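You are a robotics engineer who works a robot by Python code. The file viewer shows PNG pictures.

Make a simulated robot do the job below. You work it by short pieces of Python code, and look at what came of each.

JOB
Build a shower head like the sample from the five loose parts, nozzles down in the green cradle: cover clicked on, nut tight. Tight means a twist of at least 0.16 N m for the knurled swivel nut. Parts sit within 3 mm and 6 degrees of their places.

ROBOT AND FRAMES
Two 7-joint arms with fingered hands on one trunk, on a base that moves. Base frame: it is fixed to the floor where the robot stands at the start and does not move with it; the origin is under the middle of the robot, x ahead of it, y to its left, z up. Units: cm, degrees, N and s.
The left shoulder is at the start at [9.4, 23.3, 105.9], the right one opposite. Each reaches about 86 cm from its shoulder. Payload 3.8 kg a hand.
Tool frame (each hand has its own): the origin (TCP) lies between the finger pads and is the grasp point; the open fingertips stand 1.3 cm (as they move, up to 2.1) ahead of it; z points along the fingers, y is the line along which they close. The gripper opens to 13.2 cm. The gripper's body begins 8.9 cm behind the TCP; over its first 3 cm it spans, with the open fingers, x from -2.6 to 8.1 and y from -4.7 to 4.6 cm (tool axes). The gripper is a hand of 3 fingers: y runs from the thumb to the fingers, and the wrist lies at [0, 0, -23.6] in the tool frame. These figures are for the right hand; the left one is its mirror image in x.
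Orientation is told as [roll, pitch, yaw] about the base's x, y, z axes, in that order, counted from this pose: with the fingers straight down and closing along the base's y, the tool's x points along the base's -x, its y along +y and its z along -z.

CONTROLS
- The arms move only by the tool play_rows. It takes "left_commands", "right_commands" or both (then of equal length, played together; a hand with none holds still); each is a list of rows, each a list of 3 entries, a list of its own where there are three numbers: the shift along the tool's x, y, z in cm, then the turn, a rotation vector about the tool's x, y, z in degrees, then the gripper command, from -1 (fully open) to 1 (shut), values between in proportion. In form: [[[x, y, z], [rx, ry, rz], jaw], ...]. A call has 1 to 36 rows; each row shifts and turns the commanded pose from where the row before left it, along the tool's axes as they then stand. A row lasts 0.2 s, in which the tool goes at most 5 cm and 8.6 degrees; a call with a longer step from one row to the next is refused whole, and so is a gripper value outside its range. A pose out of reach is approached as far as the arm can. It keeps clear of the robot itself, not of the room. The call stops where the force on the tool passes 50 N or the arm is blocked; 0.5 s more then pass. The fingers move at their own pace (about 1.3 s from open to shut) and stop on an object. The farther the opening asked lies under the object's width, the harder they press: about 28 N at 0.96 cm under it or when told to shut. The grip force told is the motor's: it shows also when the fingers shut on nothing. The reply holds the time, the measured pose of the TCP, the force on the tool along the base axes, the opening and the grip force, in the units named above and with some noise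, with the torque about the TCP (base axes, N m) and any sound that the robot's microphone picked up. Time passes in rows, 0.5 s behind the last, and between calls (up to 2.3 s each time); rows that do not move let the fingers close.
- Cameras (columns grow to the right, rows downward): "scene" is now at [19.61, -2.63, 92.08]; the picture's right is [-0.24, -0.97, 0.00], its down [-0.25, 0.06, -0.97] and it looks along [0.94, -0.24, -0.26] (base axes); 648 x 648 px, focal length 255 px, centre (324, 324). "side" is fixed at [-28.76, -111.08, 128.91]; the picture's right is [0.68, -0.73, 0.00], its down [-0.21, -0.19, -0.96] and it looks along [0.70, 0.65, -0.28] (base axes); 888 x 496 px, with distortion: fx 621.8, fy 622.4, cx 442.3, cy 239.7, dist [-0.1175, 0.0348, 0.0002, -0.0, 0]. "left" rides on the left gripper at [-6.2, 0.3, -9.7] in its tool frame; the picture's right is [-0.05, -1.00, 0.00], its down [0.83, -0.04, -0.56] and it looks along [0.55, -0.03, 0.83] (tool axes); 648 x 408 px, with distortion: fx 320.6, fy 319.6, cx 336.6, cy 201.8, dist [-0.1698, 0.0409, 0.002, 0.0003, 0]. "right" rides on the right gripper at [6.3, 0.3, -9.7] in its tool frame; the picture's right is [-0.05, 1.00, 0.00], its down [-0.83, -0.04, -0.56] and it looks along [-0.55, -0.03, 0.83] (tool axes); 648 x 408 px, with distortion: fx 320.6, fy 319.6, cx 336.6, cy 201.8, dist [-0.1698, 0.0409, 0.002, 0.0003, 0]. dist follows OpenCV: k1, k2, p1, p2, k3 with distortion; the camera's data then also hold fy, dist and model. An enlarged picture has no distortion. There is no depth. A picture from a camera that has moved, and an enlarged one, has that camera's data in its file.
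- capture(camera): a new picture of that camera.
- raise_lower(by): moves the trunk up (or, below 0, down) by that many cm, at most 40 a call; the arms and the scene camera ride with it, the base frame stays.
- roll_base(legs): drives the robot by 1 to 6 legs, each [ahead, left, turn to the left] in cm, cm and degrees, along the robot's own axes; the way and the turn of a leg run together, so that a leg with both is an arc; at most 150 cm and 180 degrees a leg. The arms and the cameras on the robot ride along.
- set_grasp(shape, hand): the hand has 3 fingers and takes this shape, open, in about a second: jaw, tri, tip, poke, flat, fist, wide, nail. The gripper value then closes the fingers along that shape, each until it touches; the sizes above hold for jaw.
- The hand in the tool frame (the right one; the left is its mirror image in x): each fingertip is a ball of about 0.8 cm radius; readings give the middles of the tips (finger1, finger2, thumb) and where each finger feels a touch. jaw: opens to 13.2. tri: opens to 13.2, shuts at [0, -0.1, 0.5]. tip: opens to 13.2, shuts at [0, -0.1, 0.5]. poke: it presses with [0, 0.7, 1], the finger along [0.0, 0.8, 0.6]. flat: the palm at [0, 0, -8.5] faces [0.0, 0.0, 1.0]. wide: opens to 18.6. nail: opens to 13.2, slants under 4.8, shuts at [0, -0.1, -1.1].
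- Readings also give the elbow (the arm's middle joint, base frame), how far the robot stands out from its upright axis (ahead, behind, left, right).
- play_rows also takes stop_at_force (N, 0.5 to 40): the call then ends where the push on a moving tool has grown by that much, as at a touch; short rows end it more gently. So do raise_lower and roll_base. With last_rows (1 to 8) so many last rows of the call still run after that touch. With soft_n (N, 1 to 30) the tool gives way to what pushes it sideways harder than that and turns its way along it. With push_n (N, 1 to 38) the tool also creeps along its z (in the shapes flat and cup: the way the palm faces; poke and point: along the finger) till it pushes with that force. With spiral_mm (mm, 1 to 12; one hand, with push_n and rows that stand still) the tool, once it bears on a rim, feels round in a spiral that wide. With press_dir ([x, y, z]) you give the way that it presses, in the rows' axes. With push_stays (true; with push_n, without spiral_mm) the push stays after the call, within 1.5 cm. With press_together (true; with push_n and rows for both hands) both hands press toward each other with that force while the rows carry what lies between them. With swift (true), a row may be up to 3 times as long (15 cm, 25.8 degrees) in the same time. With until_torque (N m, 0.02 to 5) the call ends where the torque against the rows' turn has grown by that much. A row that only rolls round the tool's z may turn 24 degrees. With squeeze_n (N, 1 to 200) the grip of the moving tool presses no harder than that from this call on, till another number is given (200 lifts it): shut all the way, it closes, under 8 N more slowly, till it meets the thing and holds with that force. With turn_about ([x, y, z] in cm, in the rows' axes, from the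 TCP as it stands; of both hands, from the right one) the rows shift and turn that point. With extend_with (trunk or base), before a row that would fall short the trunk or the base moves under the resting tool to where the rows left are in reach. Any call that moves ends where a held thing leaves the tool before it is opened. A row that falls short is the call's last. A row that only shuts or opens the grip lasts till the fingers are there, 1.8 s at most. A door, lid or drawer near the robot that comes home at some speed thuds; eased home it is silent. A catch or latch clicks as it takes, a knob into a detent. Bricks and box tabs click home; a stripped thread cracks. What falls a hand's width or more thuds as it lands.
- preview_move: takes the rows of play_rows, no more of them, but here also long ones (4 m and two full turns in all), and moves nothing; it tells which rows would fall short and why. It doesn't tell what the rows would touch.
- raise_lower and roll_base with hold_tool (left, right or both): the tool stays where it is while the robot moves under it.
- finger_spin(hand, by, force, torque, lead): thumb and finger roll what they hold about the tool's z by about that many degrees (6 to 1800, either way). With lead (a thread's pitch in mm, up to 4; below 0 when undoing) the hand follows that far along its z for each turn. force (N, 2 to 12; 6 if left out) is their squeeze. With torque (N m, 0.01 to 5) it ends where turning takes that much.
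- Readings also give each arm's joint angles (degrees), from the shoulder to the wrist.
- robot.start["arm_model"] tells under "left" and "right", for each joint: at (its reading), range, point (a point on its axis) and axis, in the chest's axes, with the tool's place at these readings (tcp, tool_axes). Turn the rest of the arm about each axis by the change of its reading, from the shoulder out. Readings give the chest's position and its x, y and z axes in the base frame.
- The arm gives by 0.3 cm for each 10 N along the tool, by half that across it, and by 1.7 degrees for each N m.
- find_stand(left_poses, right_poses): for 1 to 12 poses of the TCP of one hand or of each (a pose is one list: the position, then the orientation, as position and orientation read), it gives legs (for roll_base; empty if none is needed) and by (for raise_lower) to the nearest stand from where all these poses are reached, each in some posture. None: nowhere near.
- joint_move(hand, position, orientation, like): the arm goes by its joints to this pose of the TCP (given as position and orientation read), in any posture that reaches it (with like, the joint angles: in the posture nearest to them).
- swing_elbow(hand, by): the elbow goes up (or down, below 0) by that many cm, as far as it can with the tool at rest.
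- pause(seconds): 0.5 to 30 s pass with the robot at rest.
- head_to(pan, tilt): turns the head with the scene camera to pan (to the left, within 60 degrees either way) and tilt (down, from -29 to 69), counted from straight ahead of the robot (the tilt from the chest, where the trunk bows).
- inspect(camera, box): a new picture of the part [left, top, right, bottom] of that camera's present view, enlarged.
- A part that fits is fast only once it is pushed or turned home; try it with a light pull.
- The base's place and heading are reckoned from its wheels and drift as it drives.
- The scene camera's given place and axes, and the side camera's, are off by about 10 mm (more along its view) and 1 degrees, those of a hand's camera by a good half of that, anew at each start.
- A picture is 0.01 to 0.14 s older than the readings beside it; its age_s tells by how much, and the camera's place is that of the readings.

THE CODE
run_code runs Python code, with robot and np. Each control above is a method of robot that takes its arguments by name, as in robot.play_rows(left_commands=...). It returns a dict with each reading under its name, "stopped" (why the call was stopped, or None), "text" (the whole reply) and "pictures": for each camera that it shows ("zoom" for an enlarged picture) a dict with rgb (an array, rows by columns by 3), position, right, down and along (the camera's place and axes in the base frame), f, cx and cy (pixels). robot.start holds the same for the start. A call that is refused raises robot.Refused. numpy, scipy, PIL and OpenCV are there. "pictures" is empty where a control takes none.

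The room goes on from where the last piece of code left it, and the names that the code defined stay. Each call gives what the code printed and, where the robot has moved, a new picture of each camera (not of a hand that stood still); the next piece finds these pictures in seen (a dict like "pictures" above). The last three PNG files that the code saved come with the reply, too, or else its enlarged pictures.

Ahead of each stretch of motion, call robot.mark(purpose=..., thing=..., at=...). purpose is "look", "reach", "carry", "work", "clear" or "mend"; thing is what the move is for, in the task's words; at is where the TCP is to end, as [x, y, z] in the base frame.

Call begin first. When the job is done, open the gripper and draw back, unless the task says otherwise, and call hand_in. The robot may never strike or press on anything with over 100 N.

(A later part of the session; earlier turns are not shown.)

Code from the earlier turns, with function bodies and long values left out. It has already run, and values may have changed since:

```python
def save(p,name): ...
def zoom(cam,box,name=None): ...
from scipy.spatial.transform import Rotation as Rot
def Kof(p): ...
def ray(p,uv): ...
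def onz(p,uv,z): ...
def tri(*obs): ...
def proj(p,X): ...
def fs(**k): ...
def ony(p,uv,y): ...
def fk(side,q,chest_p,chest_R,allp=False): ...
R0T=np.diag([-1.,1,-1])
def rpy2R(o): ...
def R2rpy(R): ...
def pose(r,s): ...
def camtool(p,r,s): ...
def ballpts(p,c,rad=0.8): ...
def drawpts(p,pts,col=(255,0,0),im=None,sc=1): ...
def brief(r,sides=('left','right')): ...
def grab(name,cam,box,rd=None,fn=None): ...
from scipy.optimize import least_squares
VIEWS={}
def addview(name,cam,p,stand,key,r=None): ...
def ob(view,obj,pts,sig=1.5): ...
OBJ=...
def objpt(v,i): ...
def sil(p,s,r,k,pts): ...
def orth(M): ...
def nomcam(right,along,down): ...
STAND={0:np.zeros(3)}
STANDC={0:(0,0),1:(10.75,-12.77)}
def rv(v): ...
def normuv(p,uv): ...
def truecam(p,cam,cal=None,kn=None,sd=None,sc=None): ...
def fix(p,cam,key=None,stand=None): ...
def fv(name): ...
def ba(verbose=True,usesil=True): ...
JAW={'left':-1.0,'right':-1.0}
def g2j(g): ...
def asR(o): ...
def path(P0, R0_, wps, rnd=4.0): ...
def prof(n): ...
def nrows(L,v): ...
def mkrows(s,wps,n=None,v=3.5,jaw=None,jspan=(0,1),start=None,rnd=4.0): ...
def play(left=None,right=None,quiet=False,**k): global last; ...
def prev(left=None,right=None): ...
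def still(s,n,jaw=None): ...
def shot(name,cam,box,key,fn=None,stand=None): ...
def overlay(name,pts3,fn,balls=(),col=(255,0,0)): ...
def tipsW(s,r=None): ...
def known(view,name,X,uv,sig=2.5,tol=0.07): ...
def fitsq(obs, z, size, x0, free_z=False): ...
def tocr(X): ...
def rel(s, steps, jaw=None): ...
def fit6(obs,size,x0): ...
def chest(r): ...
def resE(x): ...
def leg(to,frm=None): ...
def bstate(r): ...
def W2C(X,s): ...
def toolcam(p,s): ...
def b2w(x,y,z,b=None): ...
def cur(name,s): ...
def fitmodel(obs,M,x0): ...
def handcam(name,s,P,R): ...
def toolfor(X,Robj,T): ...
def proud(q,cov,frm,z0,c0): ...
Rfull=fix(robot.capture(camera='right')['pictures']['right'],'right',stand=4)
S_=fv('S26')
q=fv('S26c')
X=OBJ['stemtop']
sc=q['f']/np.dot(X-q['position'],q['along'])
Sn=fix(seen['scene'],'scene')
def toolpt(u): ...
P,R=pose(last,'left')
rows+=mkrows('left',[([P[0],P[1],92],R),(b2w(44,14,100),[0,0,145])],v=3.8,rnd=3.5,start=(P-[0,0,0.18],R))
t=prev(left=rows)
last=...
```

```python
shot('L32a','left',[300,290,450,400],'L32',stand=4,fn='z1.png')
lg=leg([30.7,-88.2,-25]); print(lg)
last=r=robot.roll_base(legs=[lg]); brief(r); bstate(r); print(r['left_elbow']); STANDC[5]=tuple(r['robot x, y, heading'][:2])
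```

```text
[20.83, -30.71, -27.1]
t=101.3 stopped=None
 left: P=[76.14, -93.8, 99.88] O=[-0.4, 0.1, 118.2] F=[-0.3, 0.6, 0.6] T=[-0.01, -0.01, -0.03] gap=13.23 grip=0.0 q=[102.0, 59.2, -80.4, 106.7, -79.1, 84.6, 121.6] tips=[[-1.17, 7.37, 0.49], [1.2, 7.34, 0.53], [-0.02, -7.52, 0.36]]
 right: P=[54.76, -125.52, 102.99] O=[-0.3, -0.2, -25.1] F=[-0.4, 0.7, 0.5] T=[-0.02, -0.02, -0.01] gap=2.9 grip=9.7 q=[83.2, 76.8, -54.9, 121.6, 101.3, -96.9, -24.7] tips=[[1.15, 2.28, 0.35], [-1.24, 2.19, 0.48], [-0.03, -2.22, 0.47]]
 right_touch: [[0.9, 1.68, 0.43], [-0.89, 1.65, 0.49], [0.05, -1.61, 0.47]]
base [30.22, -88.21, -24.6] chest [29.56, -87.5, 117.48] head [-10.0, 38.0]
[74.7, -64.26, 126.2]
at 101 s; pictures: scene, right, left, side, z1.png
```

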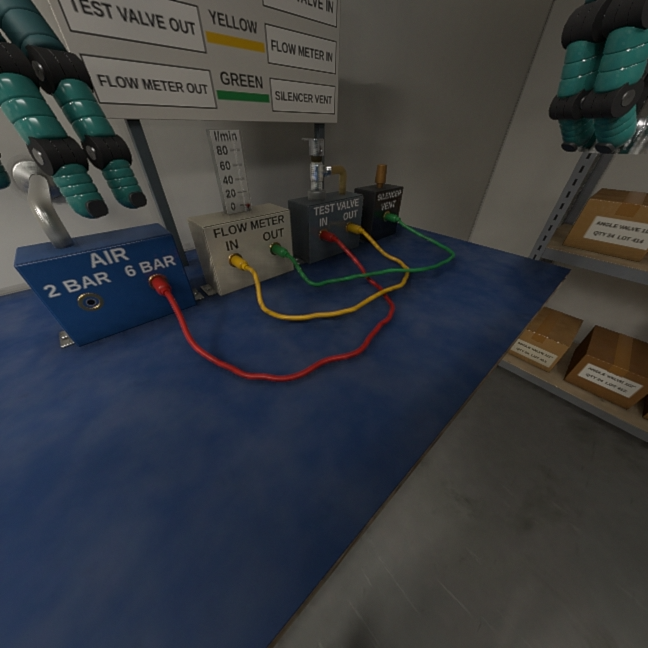

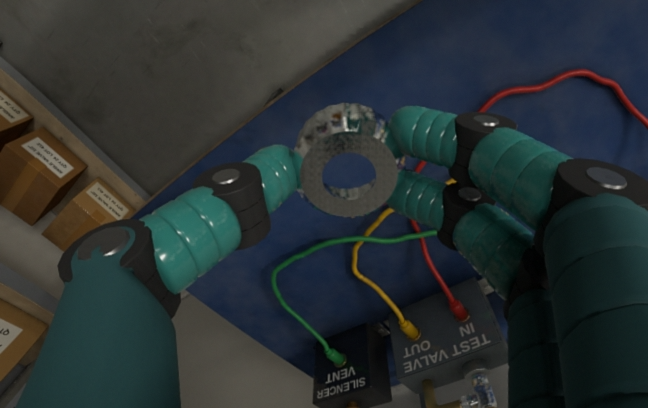

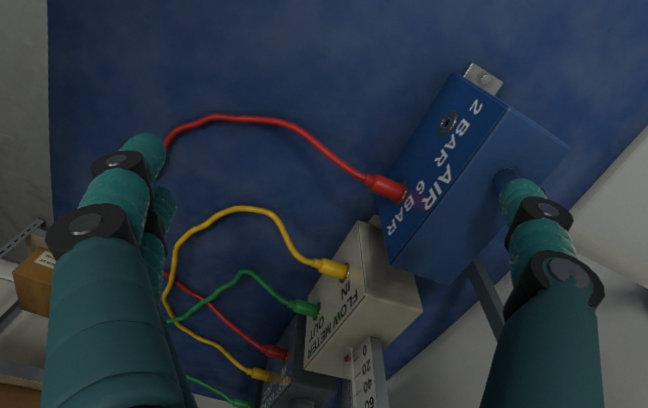

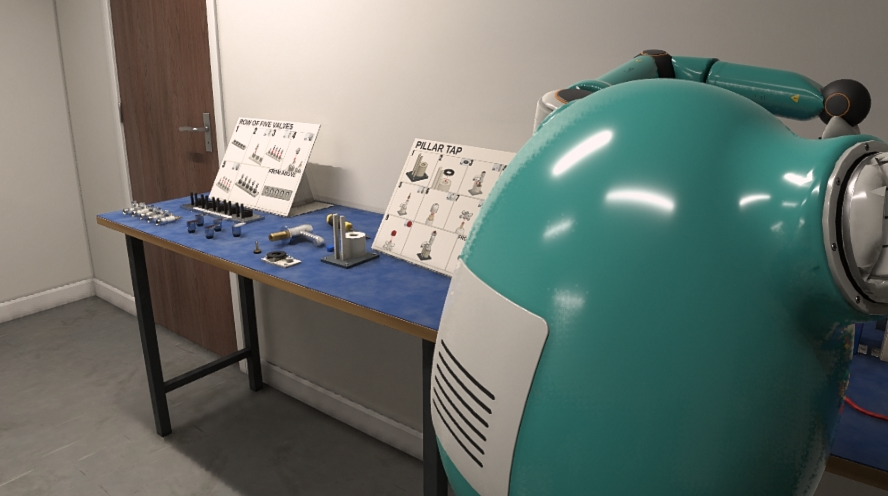

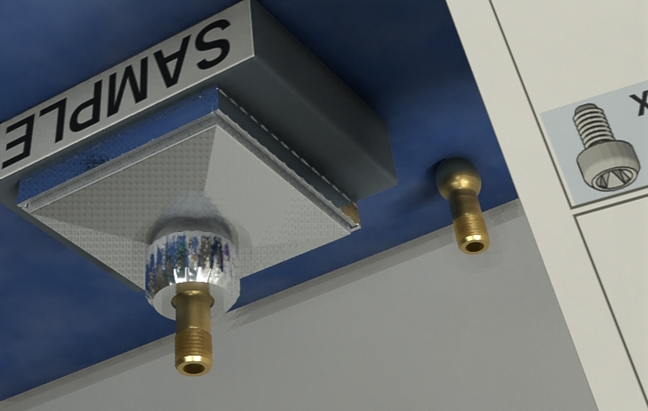

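```python
ob('L32a','stemtop',[(474,245)]); ob('L32a','samptop',[(195,367)])
ba(False); print(OBJ['stemtop'])
STAND[5]=STAND[4].copy()
Xs=W2C(OBJ['stemtop'],5); print(Xs)
RS=rv([0,0,6])@rv([0,-12,0])@rv([0,0,180])@R0T
Ph=np.array([Xs[0]-1.6,Xs[1]-1.0,95.0])
ll=mkrows('left',[([Ph[0]-2,Ph[1]-3,100.5],RS),(Ph,RS)],v=4.0,jaw=g2j(3.0),jspan=(0,0.8),rnd=3)
print(len(ll)); t=prev(left=ll)
if t.startswith('every'):
    r=play(left=ll); print('elbow',r['left_elbow'])
    shot('L33','left',None,'L33',stand=5)
```

```text
[ 97.38 -47.17  85.85]
[ 97.95 -47.45  85.85]
17
every row is in reach
left fingertips at the last pose, as now bent (base frame): [[96.0, -55.9, 94.3], [98.3, -55.6, 94.8], [95.5, -41.0, 94.7]]
t=105.0 stopped=None
 left: P=[96.3, -48.31, 95.03] O=[-0.1, 11.9, -174.1] F=[0.0, 0.1, 0.0] T=[-0.01, -0.02, 0.02] gap=2.98 grip=0.0 q=[77.2, 101.4, -85.0, 79.0, -76.5, 63.3, 114.9] tips=[[-1.25, 2.35, 0.57], [1.2, 2.29, 0.53], [-0.1, -2.41, 0.4]]
 right_touch: [[0.77, 1.73, 0.34], [-0.88, 1.8, 0.49], [-0.08, -1.59, 0.41]] | left joints allow a turn about the tool's z of: [280.0, -50.0]
elbow [63.11, -42.95, 125.44]
at 105 s; pictures: scene, left, side
```

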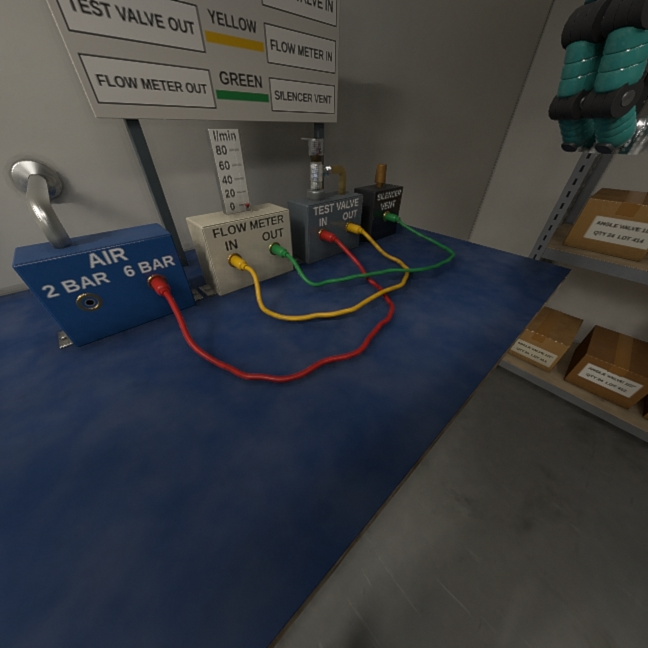

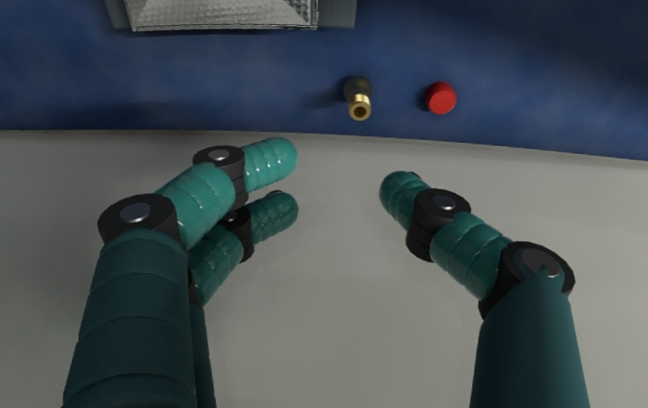

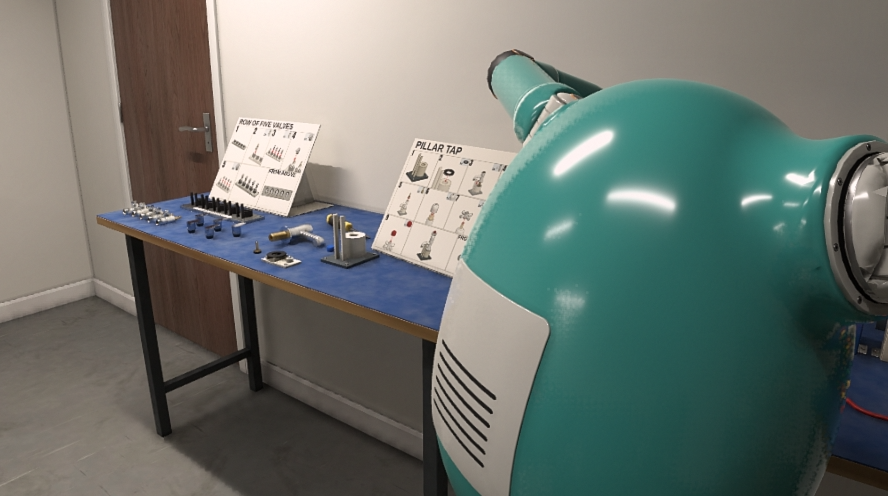

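```python
shot('L33a','left',[300,55,420,135],'L33','z1.png',stand=5)
q=fix(VIEWS['L33']['p'],'left')
print('stem top',onz(q,(360,111),85.85),'edge',[onz(q,u,82.1) for u in [(200,130),(330,133),(500,146)]],'red cap',onz(q,(441,99),83.1))
print('sample corner',onz(q,(355,27),85.1))
def simik(s,wps,r=None,n=30):
    r=r or last; cp,cR=chest(r); qj=np.array(r[s+'_joint angles'],float); P0,R0_=fk(s,qj,cp,cR); f,L=path(P0,R0_,wps); out=[]
    for u in np.linspace(0,1,n)[1:]:
        Pt,Rt=f(u*L)
        for it in range(4):
            P_,R_=fk(s,qj,cp,cR); e=np.r_[Pt-P_,20*Rot.from_matrix(Rt@R_.T).as_rotvec()]
            J=np.zeros((6,7))
            for k in range(7):
                q2=qj.copy();q2[k]+=0.01;P2,R2=fk(s,q2,cp,cR);J[:,k]=np.r_[P2-P_,20*Rot.from_matrix(R2@R_.T).as_rotvec()]/0.01
            qj=qj+np.linalg.pinv(J)@e
        out.append((qj.copy(),fk(s,qj,cp,cR,True)[2]))
    return out
def segd(a,b,p):
    t=np.clip((p-a)@(b-a)/((b-a)@(b-a)),0,1); return np.linalg.norm(a+t*(b-a)-p)
cc=W2C([80.3,-40.2,108.5],5)
for tl in (6,8,12):
    Rg=rv([0,0,6])@rv([0,-tl,0])@rv([0,0,180])@R0T
    o=simik('left',[([Xs[0],Xs[1],85.3],Rg)],n=8); qj,pts=o[-1]; print(tl,qj,pts[3],pts[5],segd(pts[3],pts[5],cc))
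```

```text
stem top [ 97.5  -46.82  85.85] edge [array([103.03, -58.5 ,  82.1 ]), array([101.82, -48.13,  82.1 ]), array([100.44, -33.95,  82.1 ])] red cap [ 96.98 -40.98  83.1 ]
sample corner [ 92.78 -48.04  85.1 ]
6 [ 69.33  87.48 -87.72  59.93 -68.54  60.21 104.72] [ 67.73 -46.56 119.84] [ 95.5  -47.7  108.81] 8.821899046893575
8 [ 69.05  89.11 -88.01  63.22 -69.77  57.22 106.66] [ 67.17 -45.98 120.29] [ 94.69 -47.79 108.71] 8.602731777973183
12 [ 68.49  91.99 -88.68  69.17 -72.75  51.37 110.7 ] [ 66.14 -44.99 121.09] [ 93.07 -47.96 108.43] 8.18444444473588
at 105 s; pictures: z1.png
```

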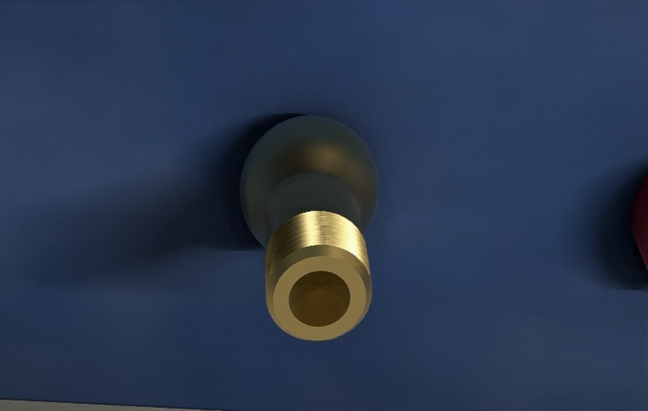

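```python
q=fix(VIEWS['L33a']['p'],'left'); Xs=onz(q,(319,298),85.85); print(Xs,'ball',onz(q,(309,185),82.8),'dia',np.linalg.norm(onz(q,(265,290),85.7)-onz(q,(373,290),85.7)),np.linalg.norm(onz(q,(240,185),82.8)-onz(q,(379,185),82.8)))
RS=rv([0,0,6])@rv([0,-9,0])@rv([0,0,180])@R0T
CP=np.array([0,0.08,0.48])   # grip point in the tool
Pg=np.array([Xs[0],Xs[1],84.85])-RS@CP; print(Pg)
robot.mark(purpose="reach", thing="the ball stem", at=Pg.round(1).tolist())
r=play(left=mkrows('left',[(Pg+[0,0,3.0],RS)],v=2.0,jaw=g2j(2.6))); print(r['left_elbow'])
shot('L34a','left',[250,80,430,240],'L34','z1.png',stand=5)
```

```text
[ 97.56 -46.81  85.85] ball [ 97.48 -46.83  82.8 ] dia 1.4023922654449819 1.9909336283472139
[ 97.47 -46.74  85.32]
t=106.5 stopped=None
 left: P=[97.44, -46.83, 88.37] O=[0.1, 9.2, -174.1] F=[0.0, 0.2, -0.2] T=[0.0, -0.04, 0.02] gap=2.67 grip=0.1 q=[72.1, 93.0, -89.8, 67.2, -70.2, 57.8, 107.5] tips=[[-1.18, 2.07, 0.52], [1.13, 2.07, 0.53], [-0.05, -2.21, 0.35]]
 right_touch: [[0.78, 1.7, 0.3], [-0.96, 1.66, 0.45], [-0.04, -1.64, 0.36]] | left joints allow a turn about the tool's z of: [280.0, -60.0]
[65.65, -45.1, 122.43]
at 106 s; pictures: scene, left, side, z1.png
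```

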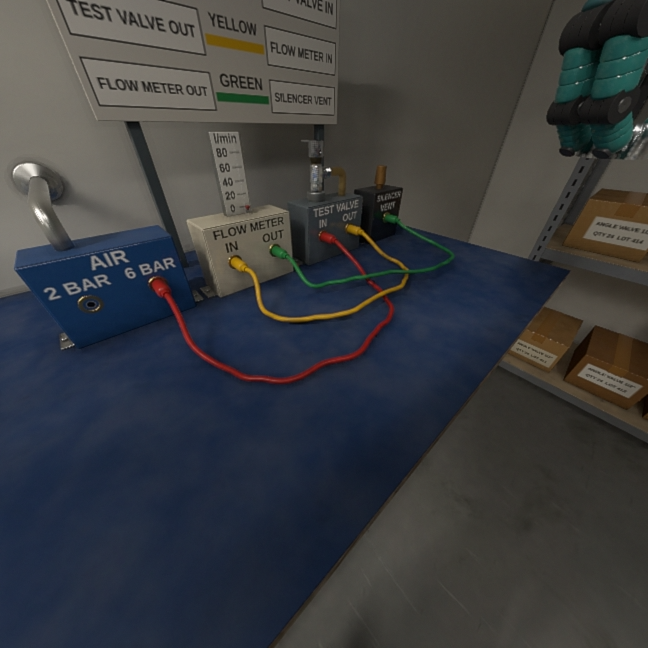

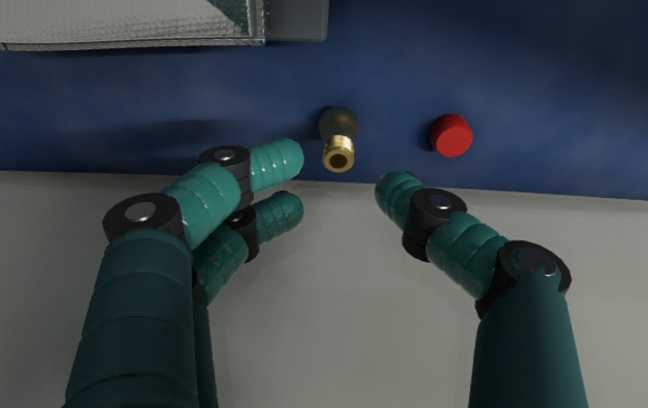

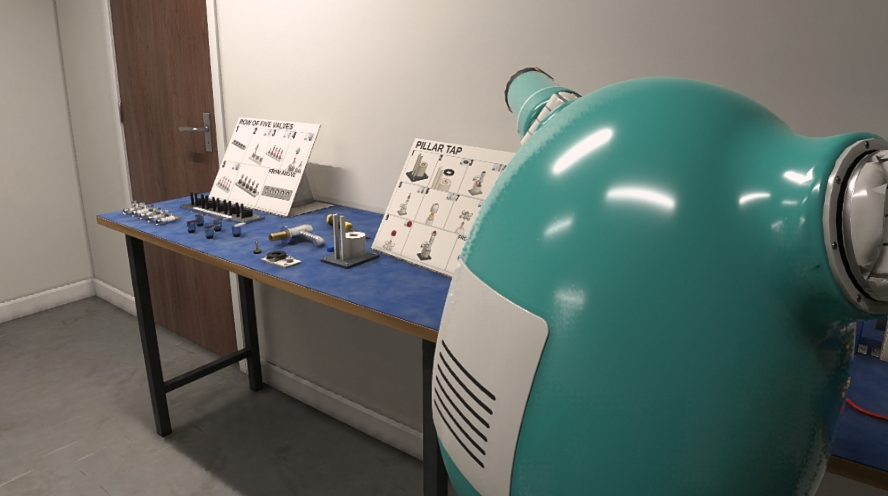

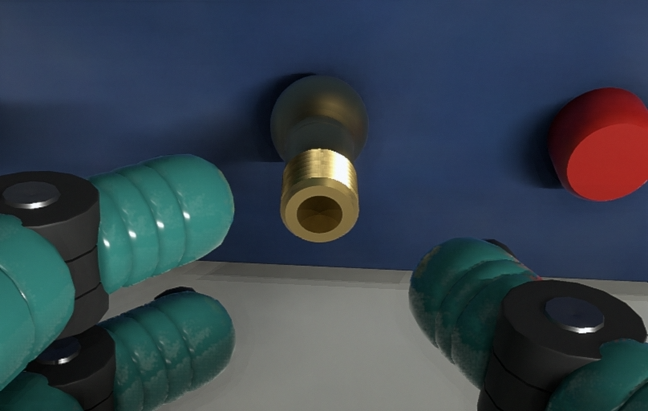

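```python
P,R=pose(last,'left'); q=handcam('L34a','left',P,R)
Xt=onz(q,(319,213),85.85); Xb=onz(q,(319,123),82.8); print(Xt,Xb,tri((fix(VIEWS['L33a']['p'],'left'),(319,298)),(fix(VIEWS['L34a']['p'],'left'),(319,213))))
Pg=np.array([Xt[0],Xt[1],84.85])-RS@CP; print(Pg-P)
r=play(left=mkrows('left',[(Pg,RS)],v=0.9))
shot('L35a','left',[250,100,430,260],'L35','z1.png',stand=5)
P,R=pose(last,'left'); q=handcam('L35a','left',P,R)
print(proj(q,[P+R@CP+[0,0,1.0],P+R@CP-[0,0,2.05]]))
```

```text
[ 97.65 -46.77  85.85] [ 97.6  -46.79  82.8 ] (array([ 97.67, -46.78,  85.64]), [0.0, 0.0])
[ 0.13  0.13 -3.05]
t=108.2 stopped=None
 left: P=[97.54, -46.73, 85.22] O=[0.0, 9.2, -174.1] F=[-0.1, -0.3, 0.5] T=[0.0, 0.0, 0.02] gap=2.67 grip=0.1 q=[71.5, 90.4, -93.8, 65.0, -67.7, 53.7, 106.2] tips=[[-1.18, 2.07, 0.52], [1.13, 2.07, 0.53], [-0.05, -2.21, 0.35]]
 right_touch: [[0.76, 1.65, 0.47], [-0.91, 1.65, 0.58], [-0.04, -1.65, 0.38]] | left joints allow a turn about the tool's z of: [280.0, -70.0]
[[310.74 275.01]
 [312.41 152.95]]
at 108 s; pictures: scene, left, side, z1.png
```

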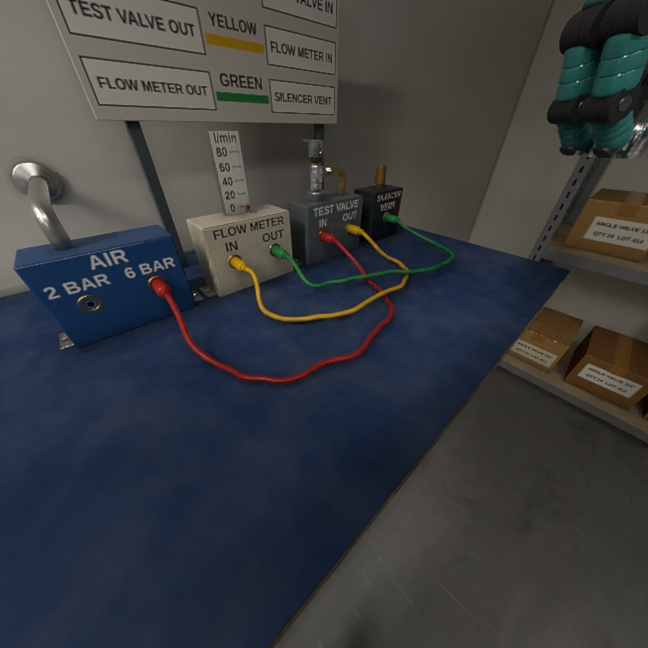

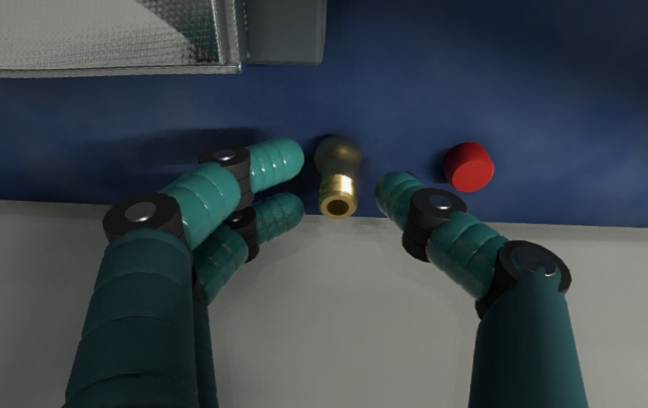

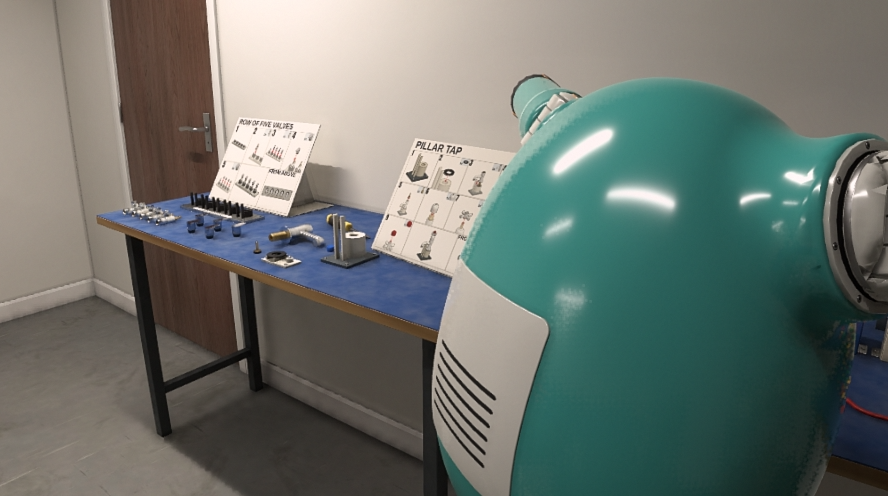

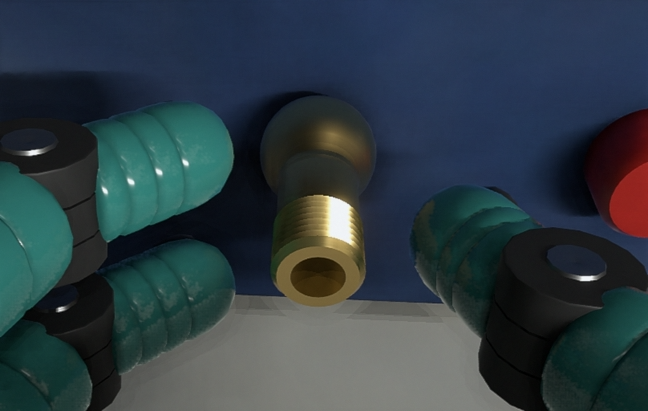

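```python
r=play(left=[[[0,-0.07,0],[0,0,0],g2j(2.0)]]+still('left',2,1.0),squeeze_n=6)
shot('L36a','left',[250,100,430,260],'L36','z1.png',stand=5)
```

```text
t=109.9 stopped=None
 left: P=[97.53, -46.72, 85.21] O=[0.0, 9.2, -174.1] F=[-0.9, -0.2, 0.3] T=[-0.01, -0.01, 0.0] gap=0.41 grip=5.3 q=[71.5, 90.4, -93.8, 65.0, -67.7, 53.7, 106.2] tips=[[-1.22, 0.94, 0.53], [1.25, 1.07, 0.52], [0.06, -1.03, 0.31]]
 left_mean force: [0.31, 0.23, 0.3] | left_touch: [[-0.61, 0.58, 0.63], [0.7, 0.82, 0.43], [-0.07, -0.35, 0.37]] | right_mean force: [-0.26, 0.07, -0.72] | right_touch: [[0.78, 1.6, 0.51], [-0.87, 1.64, 0.46], [0.03, -1.62, 0.45]] | left joints allow a turn about the tool's z of: [280.0, -70.0]
at 110 s; pictures: scene, left, side, z1.png
```

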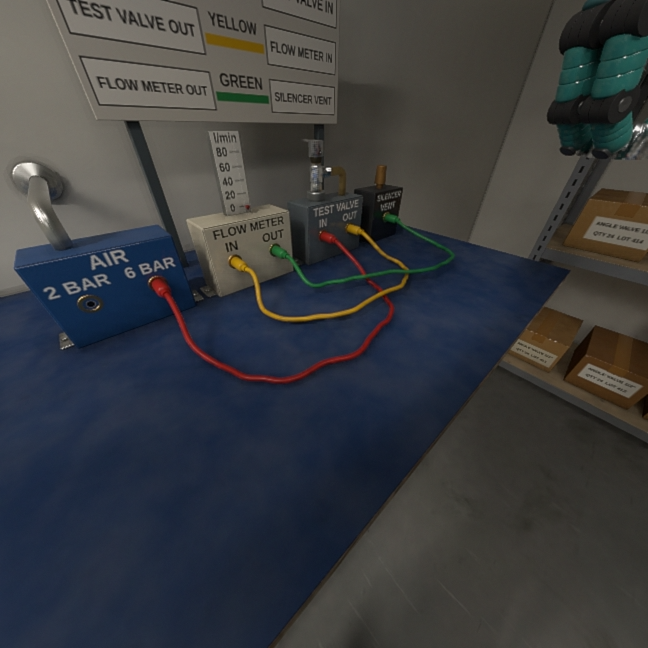

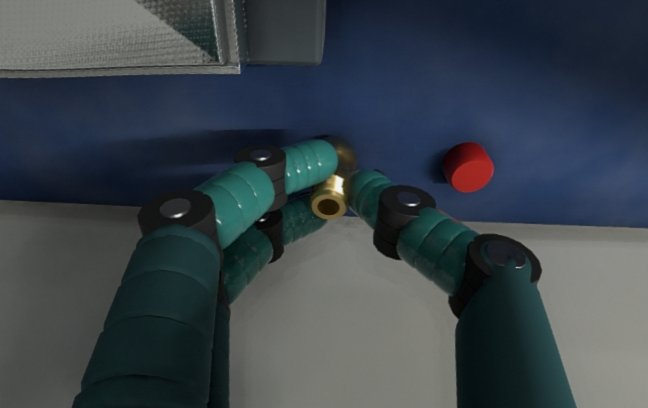

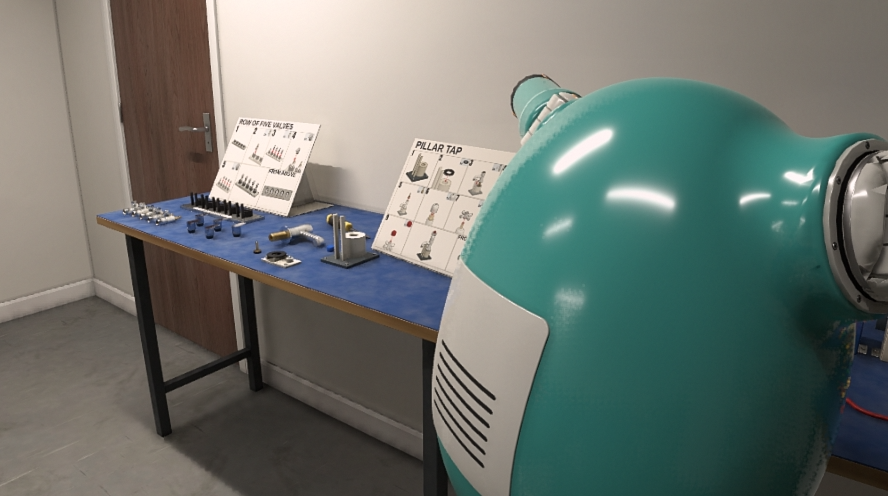

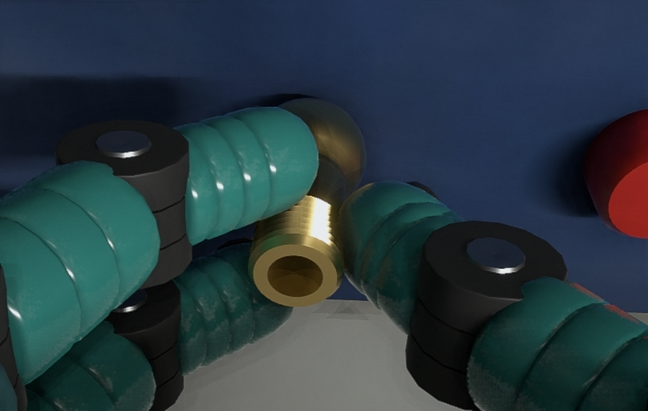

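```python
P,R=pose(last,'left'); b=last['robot x, y, heading']
robot.mark(purpose="carry", thing="the ball stem", at=[58.4,-59.1,89])
Rtr=rv([0,0,-70])@RS
ll=mkrows('left',[([P[0]-0.5,P[1],94],R),([P[0]-4,P[1]-4,100.5],R),(b2w(46,18,100),Rtr)],v=3.4,rnd=3)
print(len(ll)); t=prev(left=ll)
if t.startswith('every'):
    r=play(left=ll)
    shot('L37a','left',[250,100,430,260],'L37','z1.png',stand=5)
```

```text
21
every row is in reach
left fingertips at the last pose, as now bent (base frame): [[78.6, -90.5, 99.5], [79.5, -92.7, 99.9], [80.8, -90.7, 99.8]]
t=114.6 stopped=None
 left: P=[79.87, -91.1, 100.18] O=[0.4, 9.0, 116.5] F=[-0.5, 0.7, -0.4] T=[-0.01, 0.0, 0.0] gap=0.34 grip=4.1 q=[97.7, 69.2, -78.6, 109.9, -82.4, 76.5, 112.9] tips=[[-1.22, 0.94, 0.53], [1.23, 0.97, 0.56], [0.06, -1.03, 0.31]]
 left_touch: [[-0.51, 0.63, 0.51], [0.59, 0.84, 0.39], [-0.02, -0.32, 0.47]] | right_touch: [[0.74, 1.69, 0.46], [-0.9, 1.69, 0.48], [-0.02, -1.64, 0.37]] | left joints allow a turn about the tool's z of: [280.0, -60.0]
at 115 s; pictures: scene, left, side, z1.png
```

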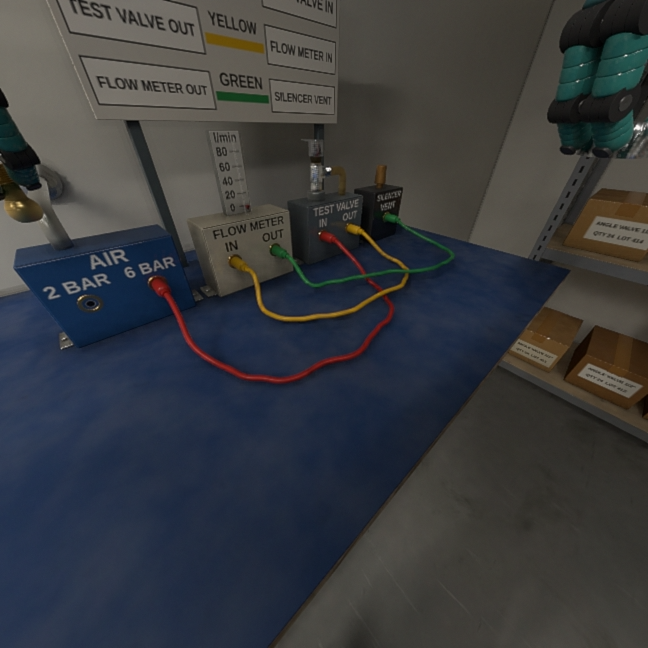

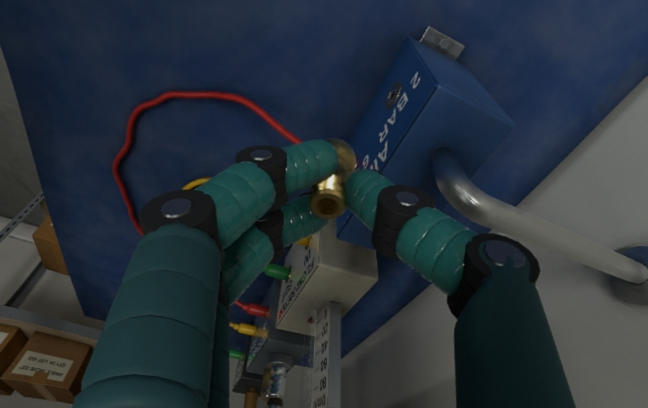

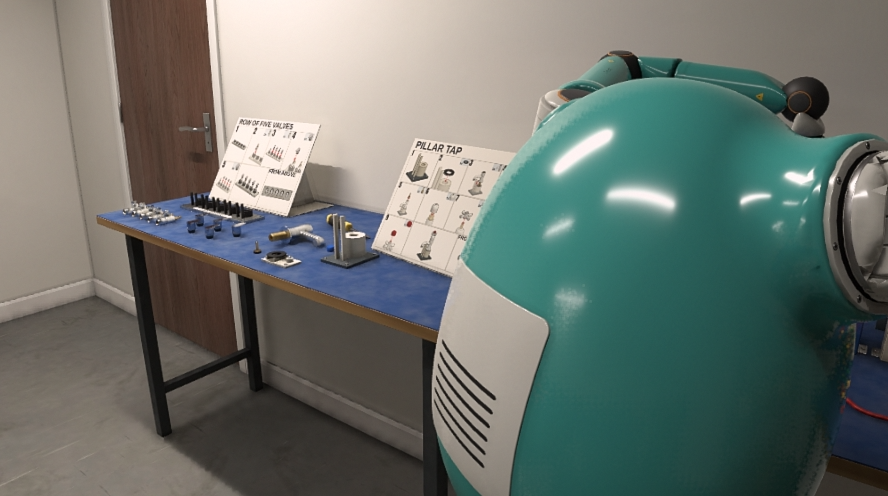

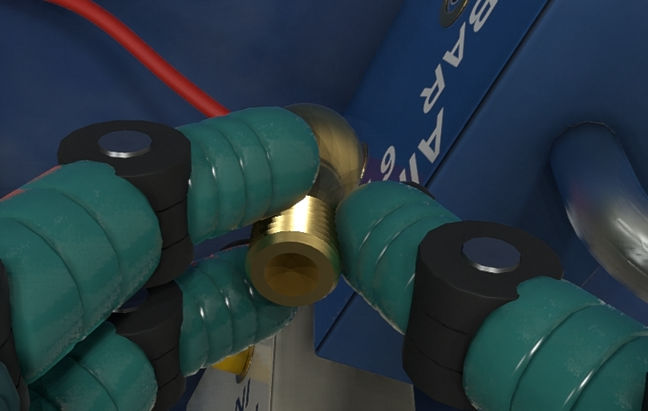

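```python
lg=leg([16.5,-53.8,2]); print(lg)
last=r=robot.roll_base(legs=[lg]); brief(r); bstate(r); STANDC[6]=tuple(r['robot x, y, heading'][:2])
shot('S38a','scene',[255,285,440,435],'S38','z1.png',stand=6)
shot('R38a','right',[435,10,625,170],'R38','z2.png',stand=6)
shot('L38a','left',[250,100,430,260],'L38','z3.png',stand=6)
```

```text
[-20.4, 31.37, 26.6]
t=118.0 stopped=None
 left: P=[62.43, -34.37, 100.13] O=[0.1, 8.8, 142.7] F=[0.5, 0.3, 0.6] T=[-0.01, 0.03, -0.01] gap=0.41 grip=4.3 q=[97.9, 69.0, -78.7, 109.9, -82.7, 76.8, 113.3] tips=[[-1.22, 0.94, 0.53], [1.23, 1.11, 0.51], [0.06, -1.03, 0.31]]
 right: P=[55.2, -76.52, 102.81] O=[-0.1, 0.0, 1.2] F=[-0.3, 0.8, -0.7] T=[0.02, 0.0, -0.03] gap=2.86 grip=10.0 q=[82.9, 76.6, -55.2, 121.4, 101.1, -96.8, -24.8] tips=[[1.26, 2.17, 0.47], [-1.21, 2.26, 0.59], [-0.03, -2.22, 0.47]]
 left_touch: [[-0.6, 0.63, 0.4], [0.63, 0.85, 0.47], [0.0, -0.3, 0.39]] | right_touch: [[0.84, 1.71, 0.52], [-0.98, 1.78, 0.51], [0.02, -1.58, 0.41]]
base [16.58, -53.59, 1.6] chest [15.67, -53.59, 117.64] head [-10.0, 38.0]
at 118 s; pictures: scene, right, left, side, z1.png, z2.png, z3.png
```

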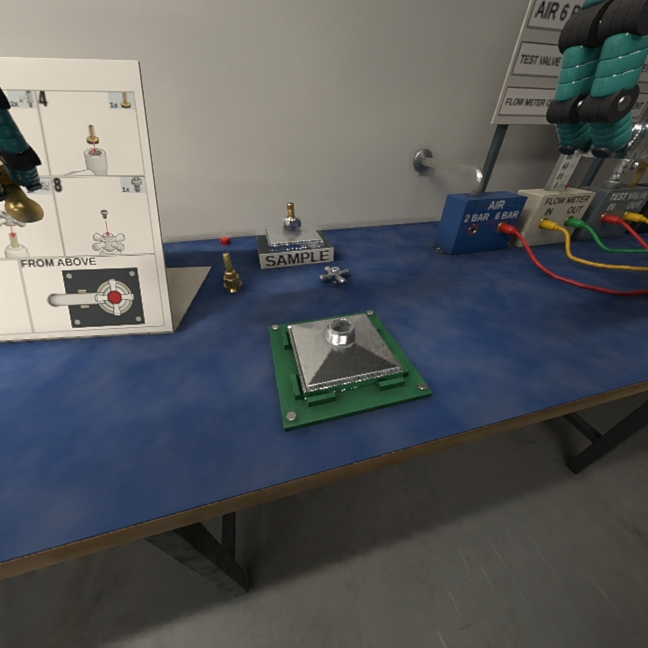

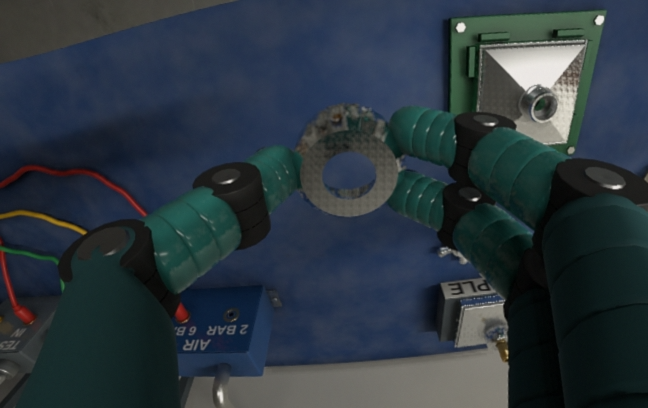

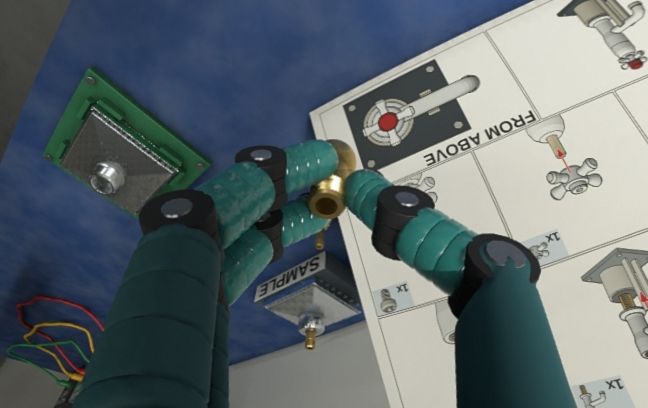

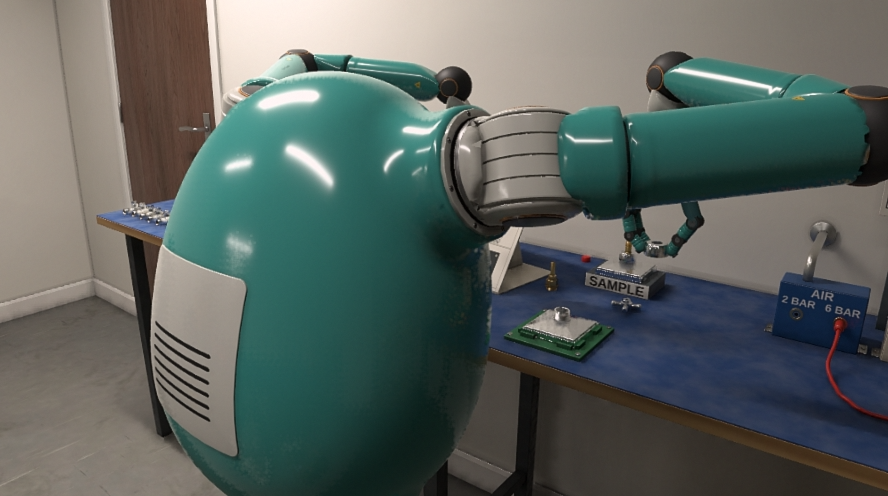

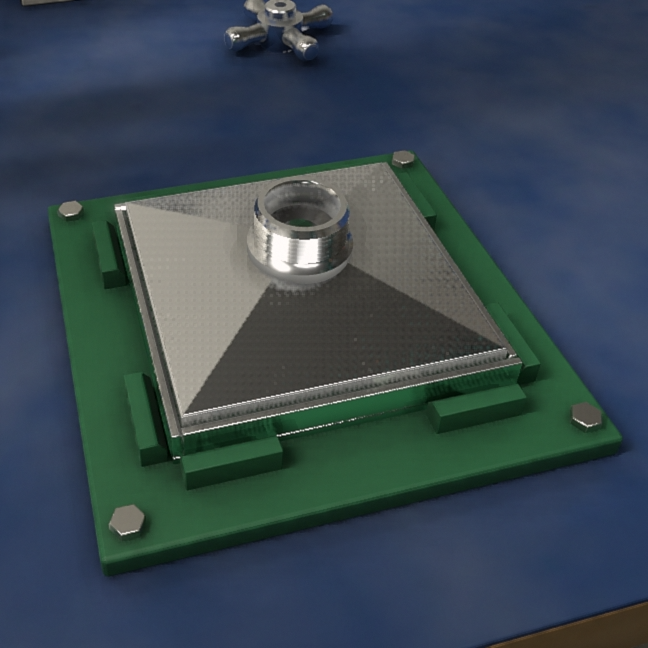

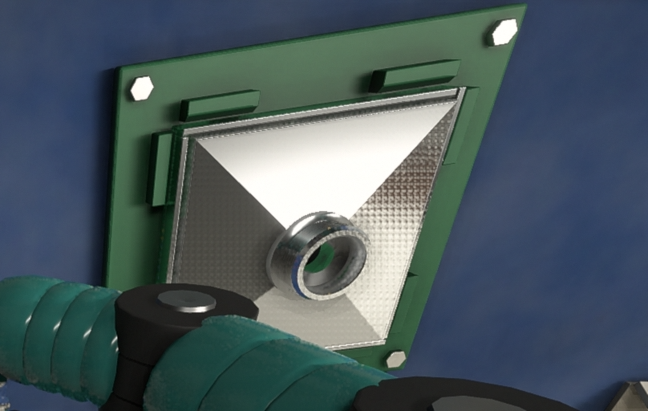

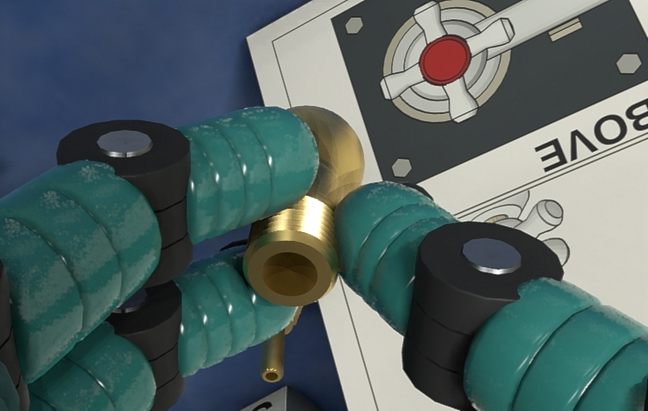

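```python
ob('S38a','bolts',[(127,520),(70,208),(402,157),(586,414)]); ob('R38a','bolts',[(504,33),(395,358),None,(141,88)])
OBJ['neck2']=[57.97,-58.96,86.84]
ob('S38a','neck2',[(302,204)]); ob('R38a','neck2',[(334,265)]); ob('D32a','neck2',[(454,164)]); ob('S32a','neck2',[(288,219)]); ob('S32a','bolts',[(111,527),(63,228),(393,182),(566,430)])
ba(False); print(STAND[6],OBJ['neck2'],OBJ['seat'])
K6=W2C(OBJ['neck2'],6); print(K6)
tc=toolcam(VIEWS['L35a']['p'],'left')
# before the grasp the stem stood upright: fix its depth in the tool from that
up=RS.T@[0,0,1.]
def resz(x):
    top=x; ball=x-3.05*up
    return np.r_[proj(tc,top)[0]-[318,277],proj(tc,ball)[0]-[318,153]]
s=least_squares(resz,[0,0,-0.5]); print('before',s.x,s.fun, 'dia',np.linalg.norm(onz(tc,(271,268),s.x[2]+0.15)-onz(tc,(366,268),s.x[2]+0.15)))
zt=-0.55
top=onz(tc,(290,277),zt); ball=onz(tc,(305,163),zt+3.0); ax=(top-ball)/np.linalg.norm(top-ball)
top0=onz(tc,(318,277),zt); ball0=onz(tc,(318,153),zt+3.0); print(top0,ball0,(top0-ball0)/np.linalg.norm(top0-ball0),up)
print(top,ball,ax)
```

```text
[-0.02  0.28 -0.02] [ 58.01 -59.01  86.87] [ 57.94 -58.96  83.96   5.98  10.  ]
[ 58.03 -59.27  86.87]
before [ 0.05 -0.01 -0.72] [-0.22 -0.    0.26  0.  ] dia 1.3514980154443497
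[ 0.16 -0.02 -0.55] [-0.36 -0.01  2.45] [ 0.17 -0.   -0.99] [ 0.16 -0.   -0.99]
[ 0.18  0.38 -0.55] [-0.16  0.2   2.45] [ 0.11  0.06 -0.99]
at 118 s; pictures: none, as the robot has not moved
```

```python
def align(axis_tool,yaw):
    Rt=rpy2R([0,0,yaw]); a=Rt@axis_tool; v=np.cross(a,[0,0,1.]); return Rot.from_rotvec(v/np.linalg.norm(v)*np.arcsin(np.linalg.norm(v))).as_matrix()@Rt
RSt=align(ax,115); Pb=np.array([K6[0],K6[1],88.1])-RSt@ball; print(Pb,R2rpy(RSt))
robot.mark(purpose="carry", thing="the ball stem", at=(Pb-[0,0,1.6]).round(1).tolist())
ll=mkrows('left',[(Pb+[0,0,5],RSt),(Pb,RSt)],v=3.2,rnd=3)
t=prev(left=ll)
if t.startswith('every'):
    r=play(left=ll)
    shot('S39a','scene',[305,275,385,355],'S39','z1.png',stand=6)
    shot('D39a','side',[535,282,590,330],'side','z2.png')
    shot('L39a','left',[250,100,430,260],'L39','z3.png',stand=6)
```

```text
[ 58.29 -59.02  90.54] [  3.41   6.41 115.19]
every row is in reach
left fingertips at the last pose, as now bent (base frame): [[56.9, -58.3, 90.0], [57.8, -60.5, 90.3], [59.2, -58.6, 90.1]]
t=120.9 stopped=None
 left: P=[58.3, -58.85, 90.58] O=[3.3, 6.7, 115.1] F=[0.4, 0.2, -0.2] T=[-0.01, -0.02, 0.0] gap=0.4 grip=5.0 q=[97.9, 28.2, -82.8, 92.3, -88.3, 72.9, 107.2] tips=[[-1.22, 0.94, 0.53], [1.11, 0.99, 0.43], [0.06, -1.03, 0.31]]
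 left_touch: [[-0.63, 0.67, 0.53], [0.62, 0.74, 0.43], [0.01, -0.28, 0.37]] | right_touch: [[0.79, 1.63, 0.5], [-0.94, 1.7, 0.48], [-0.04, -1.61, 0.41]] | left joints allow a turn about the tool's z of: [270.0, -70.0]
at 121 s; pictures: scene, left, side, z1.png, z2.png, z3.png
```

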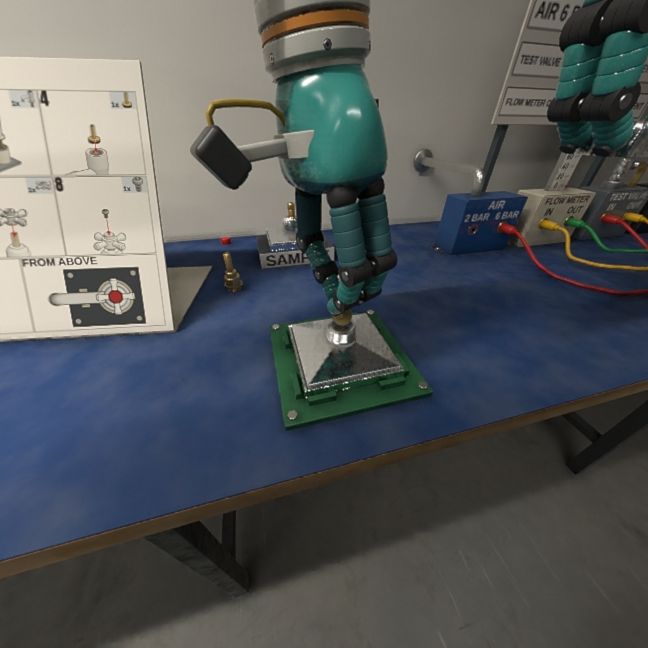

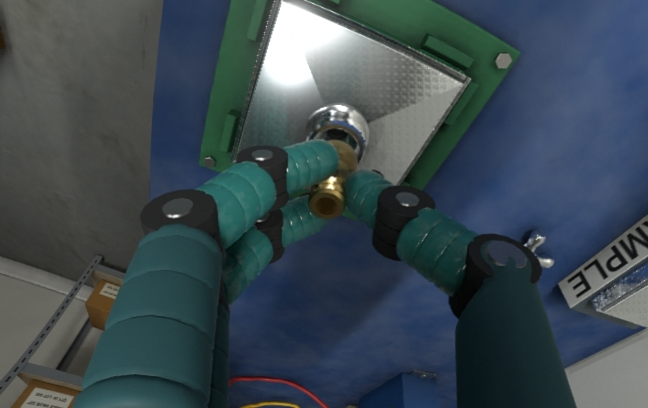

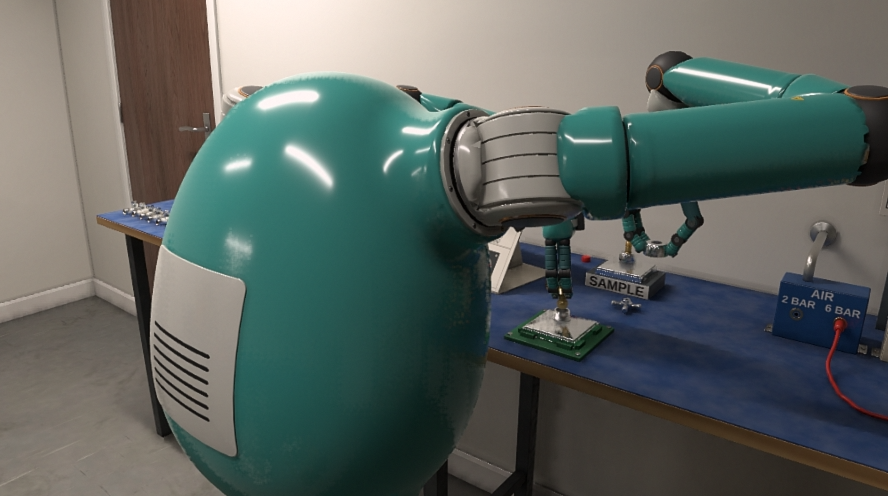

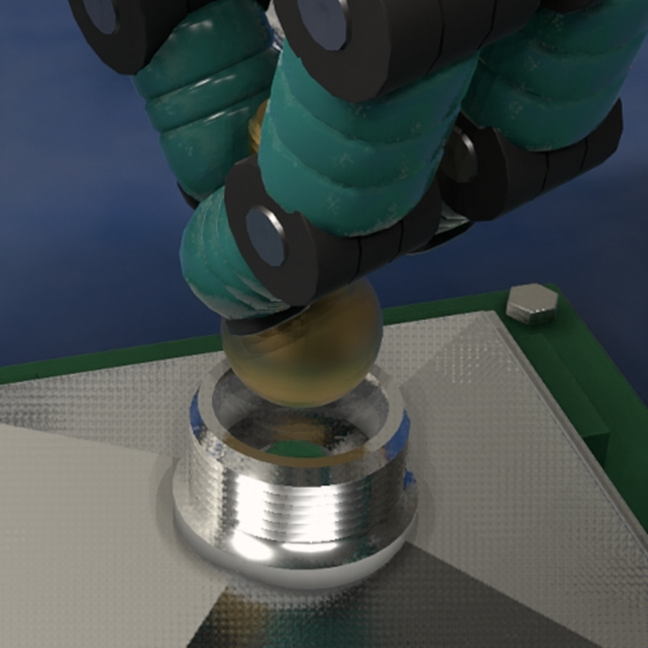

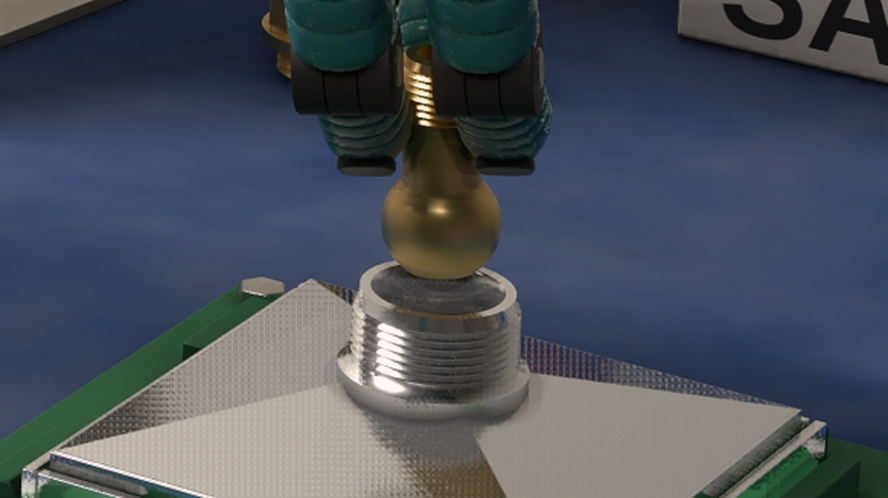

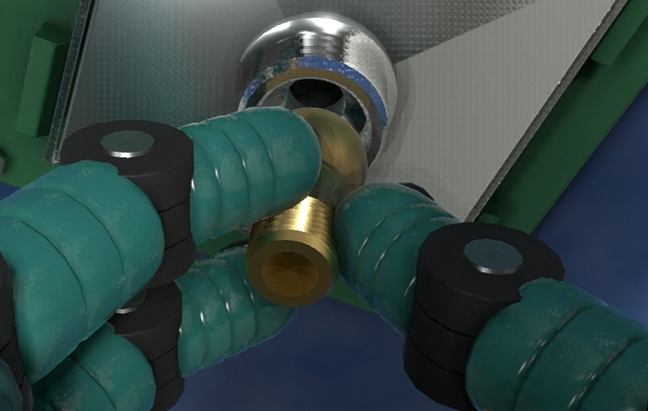

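```python
qs,qd,ql=fv('S39a'),fv('D39a'),fv('L39a')
Bc,e=tri((qs,(302,328)),(qd,(441,224))); Nk,e2=tri((qs,(299,405)),(qd,(439,288))); print(Bc,e,Nk,e2,Bc-Nk)
print('ball in hand cam',proj(ql,Bc),'upright top would be',proj(ql,Bc+[0,0,3.0]),proj(qd,Bc+[0,0,3.0]),proj(qs,Bc+[0,0,3.0]))
print('shank edges side',proj(qd,Bc+[0,0,1.2]))
Tp=onz(ql,(291,278),Bc[2]+3.0); B2=onz(ql,(308,165),Bc[2]); print('top-ball',Tp-B2, B2-Bc)
```

```text
[ 58.05 -58.95  87.99] [0.0, 0.0] [ 58.05 -58.98  86.82] [0.03, 0.03] [0.   0.02 1.17]
ball in hand cam [[306.7  167.76]] upright top would be [[292.52 281.05]] [[451.45  56.04]] [[314.9  114.67]]
shank edges side [[445.14 157.16]]
top-ball [-0.04 -0.02  3.  ] [-0.01  0.06  0.  ]
at 121 s; pictures: none, as the robot has not moved
```

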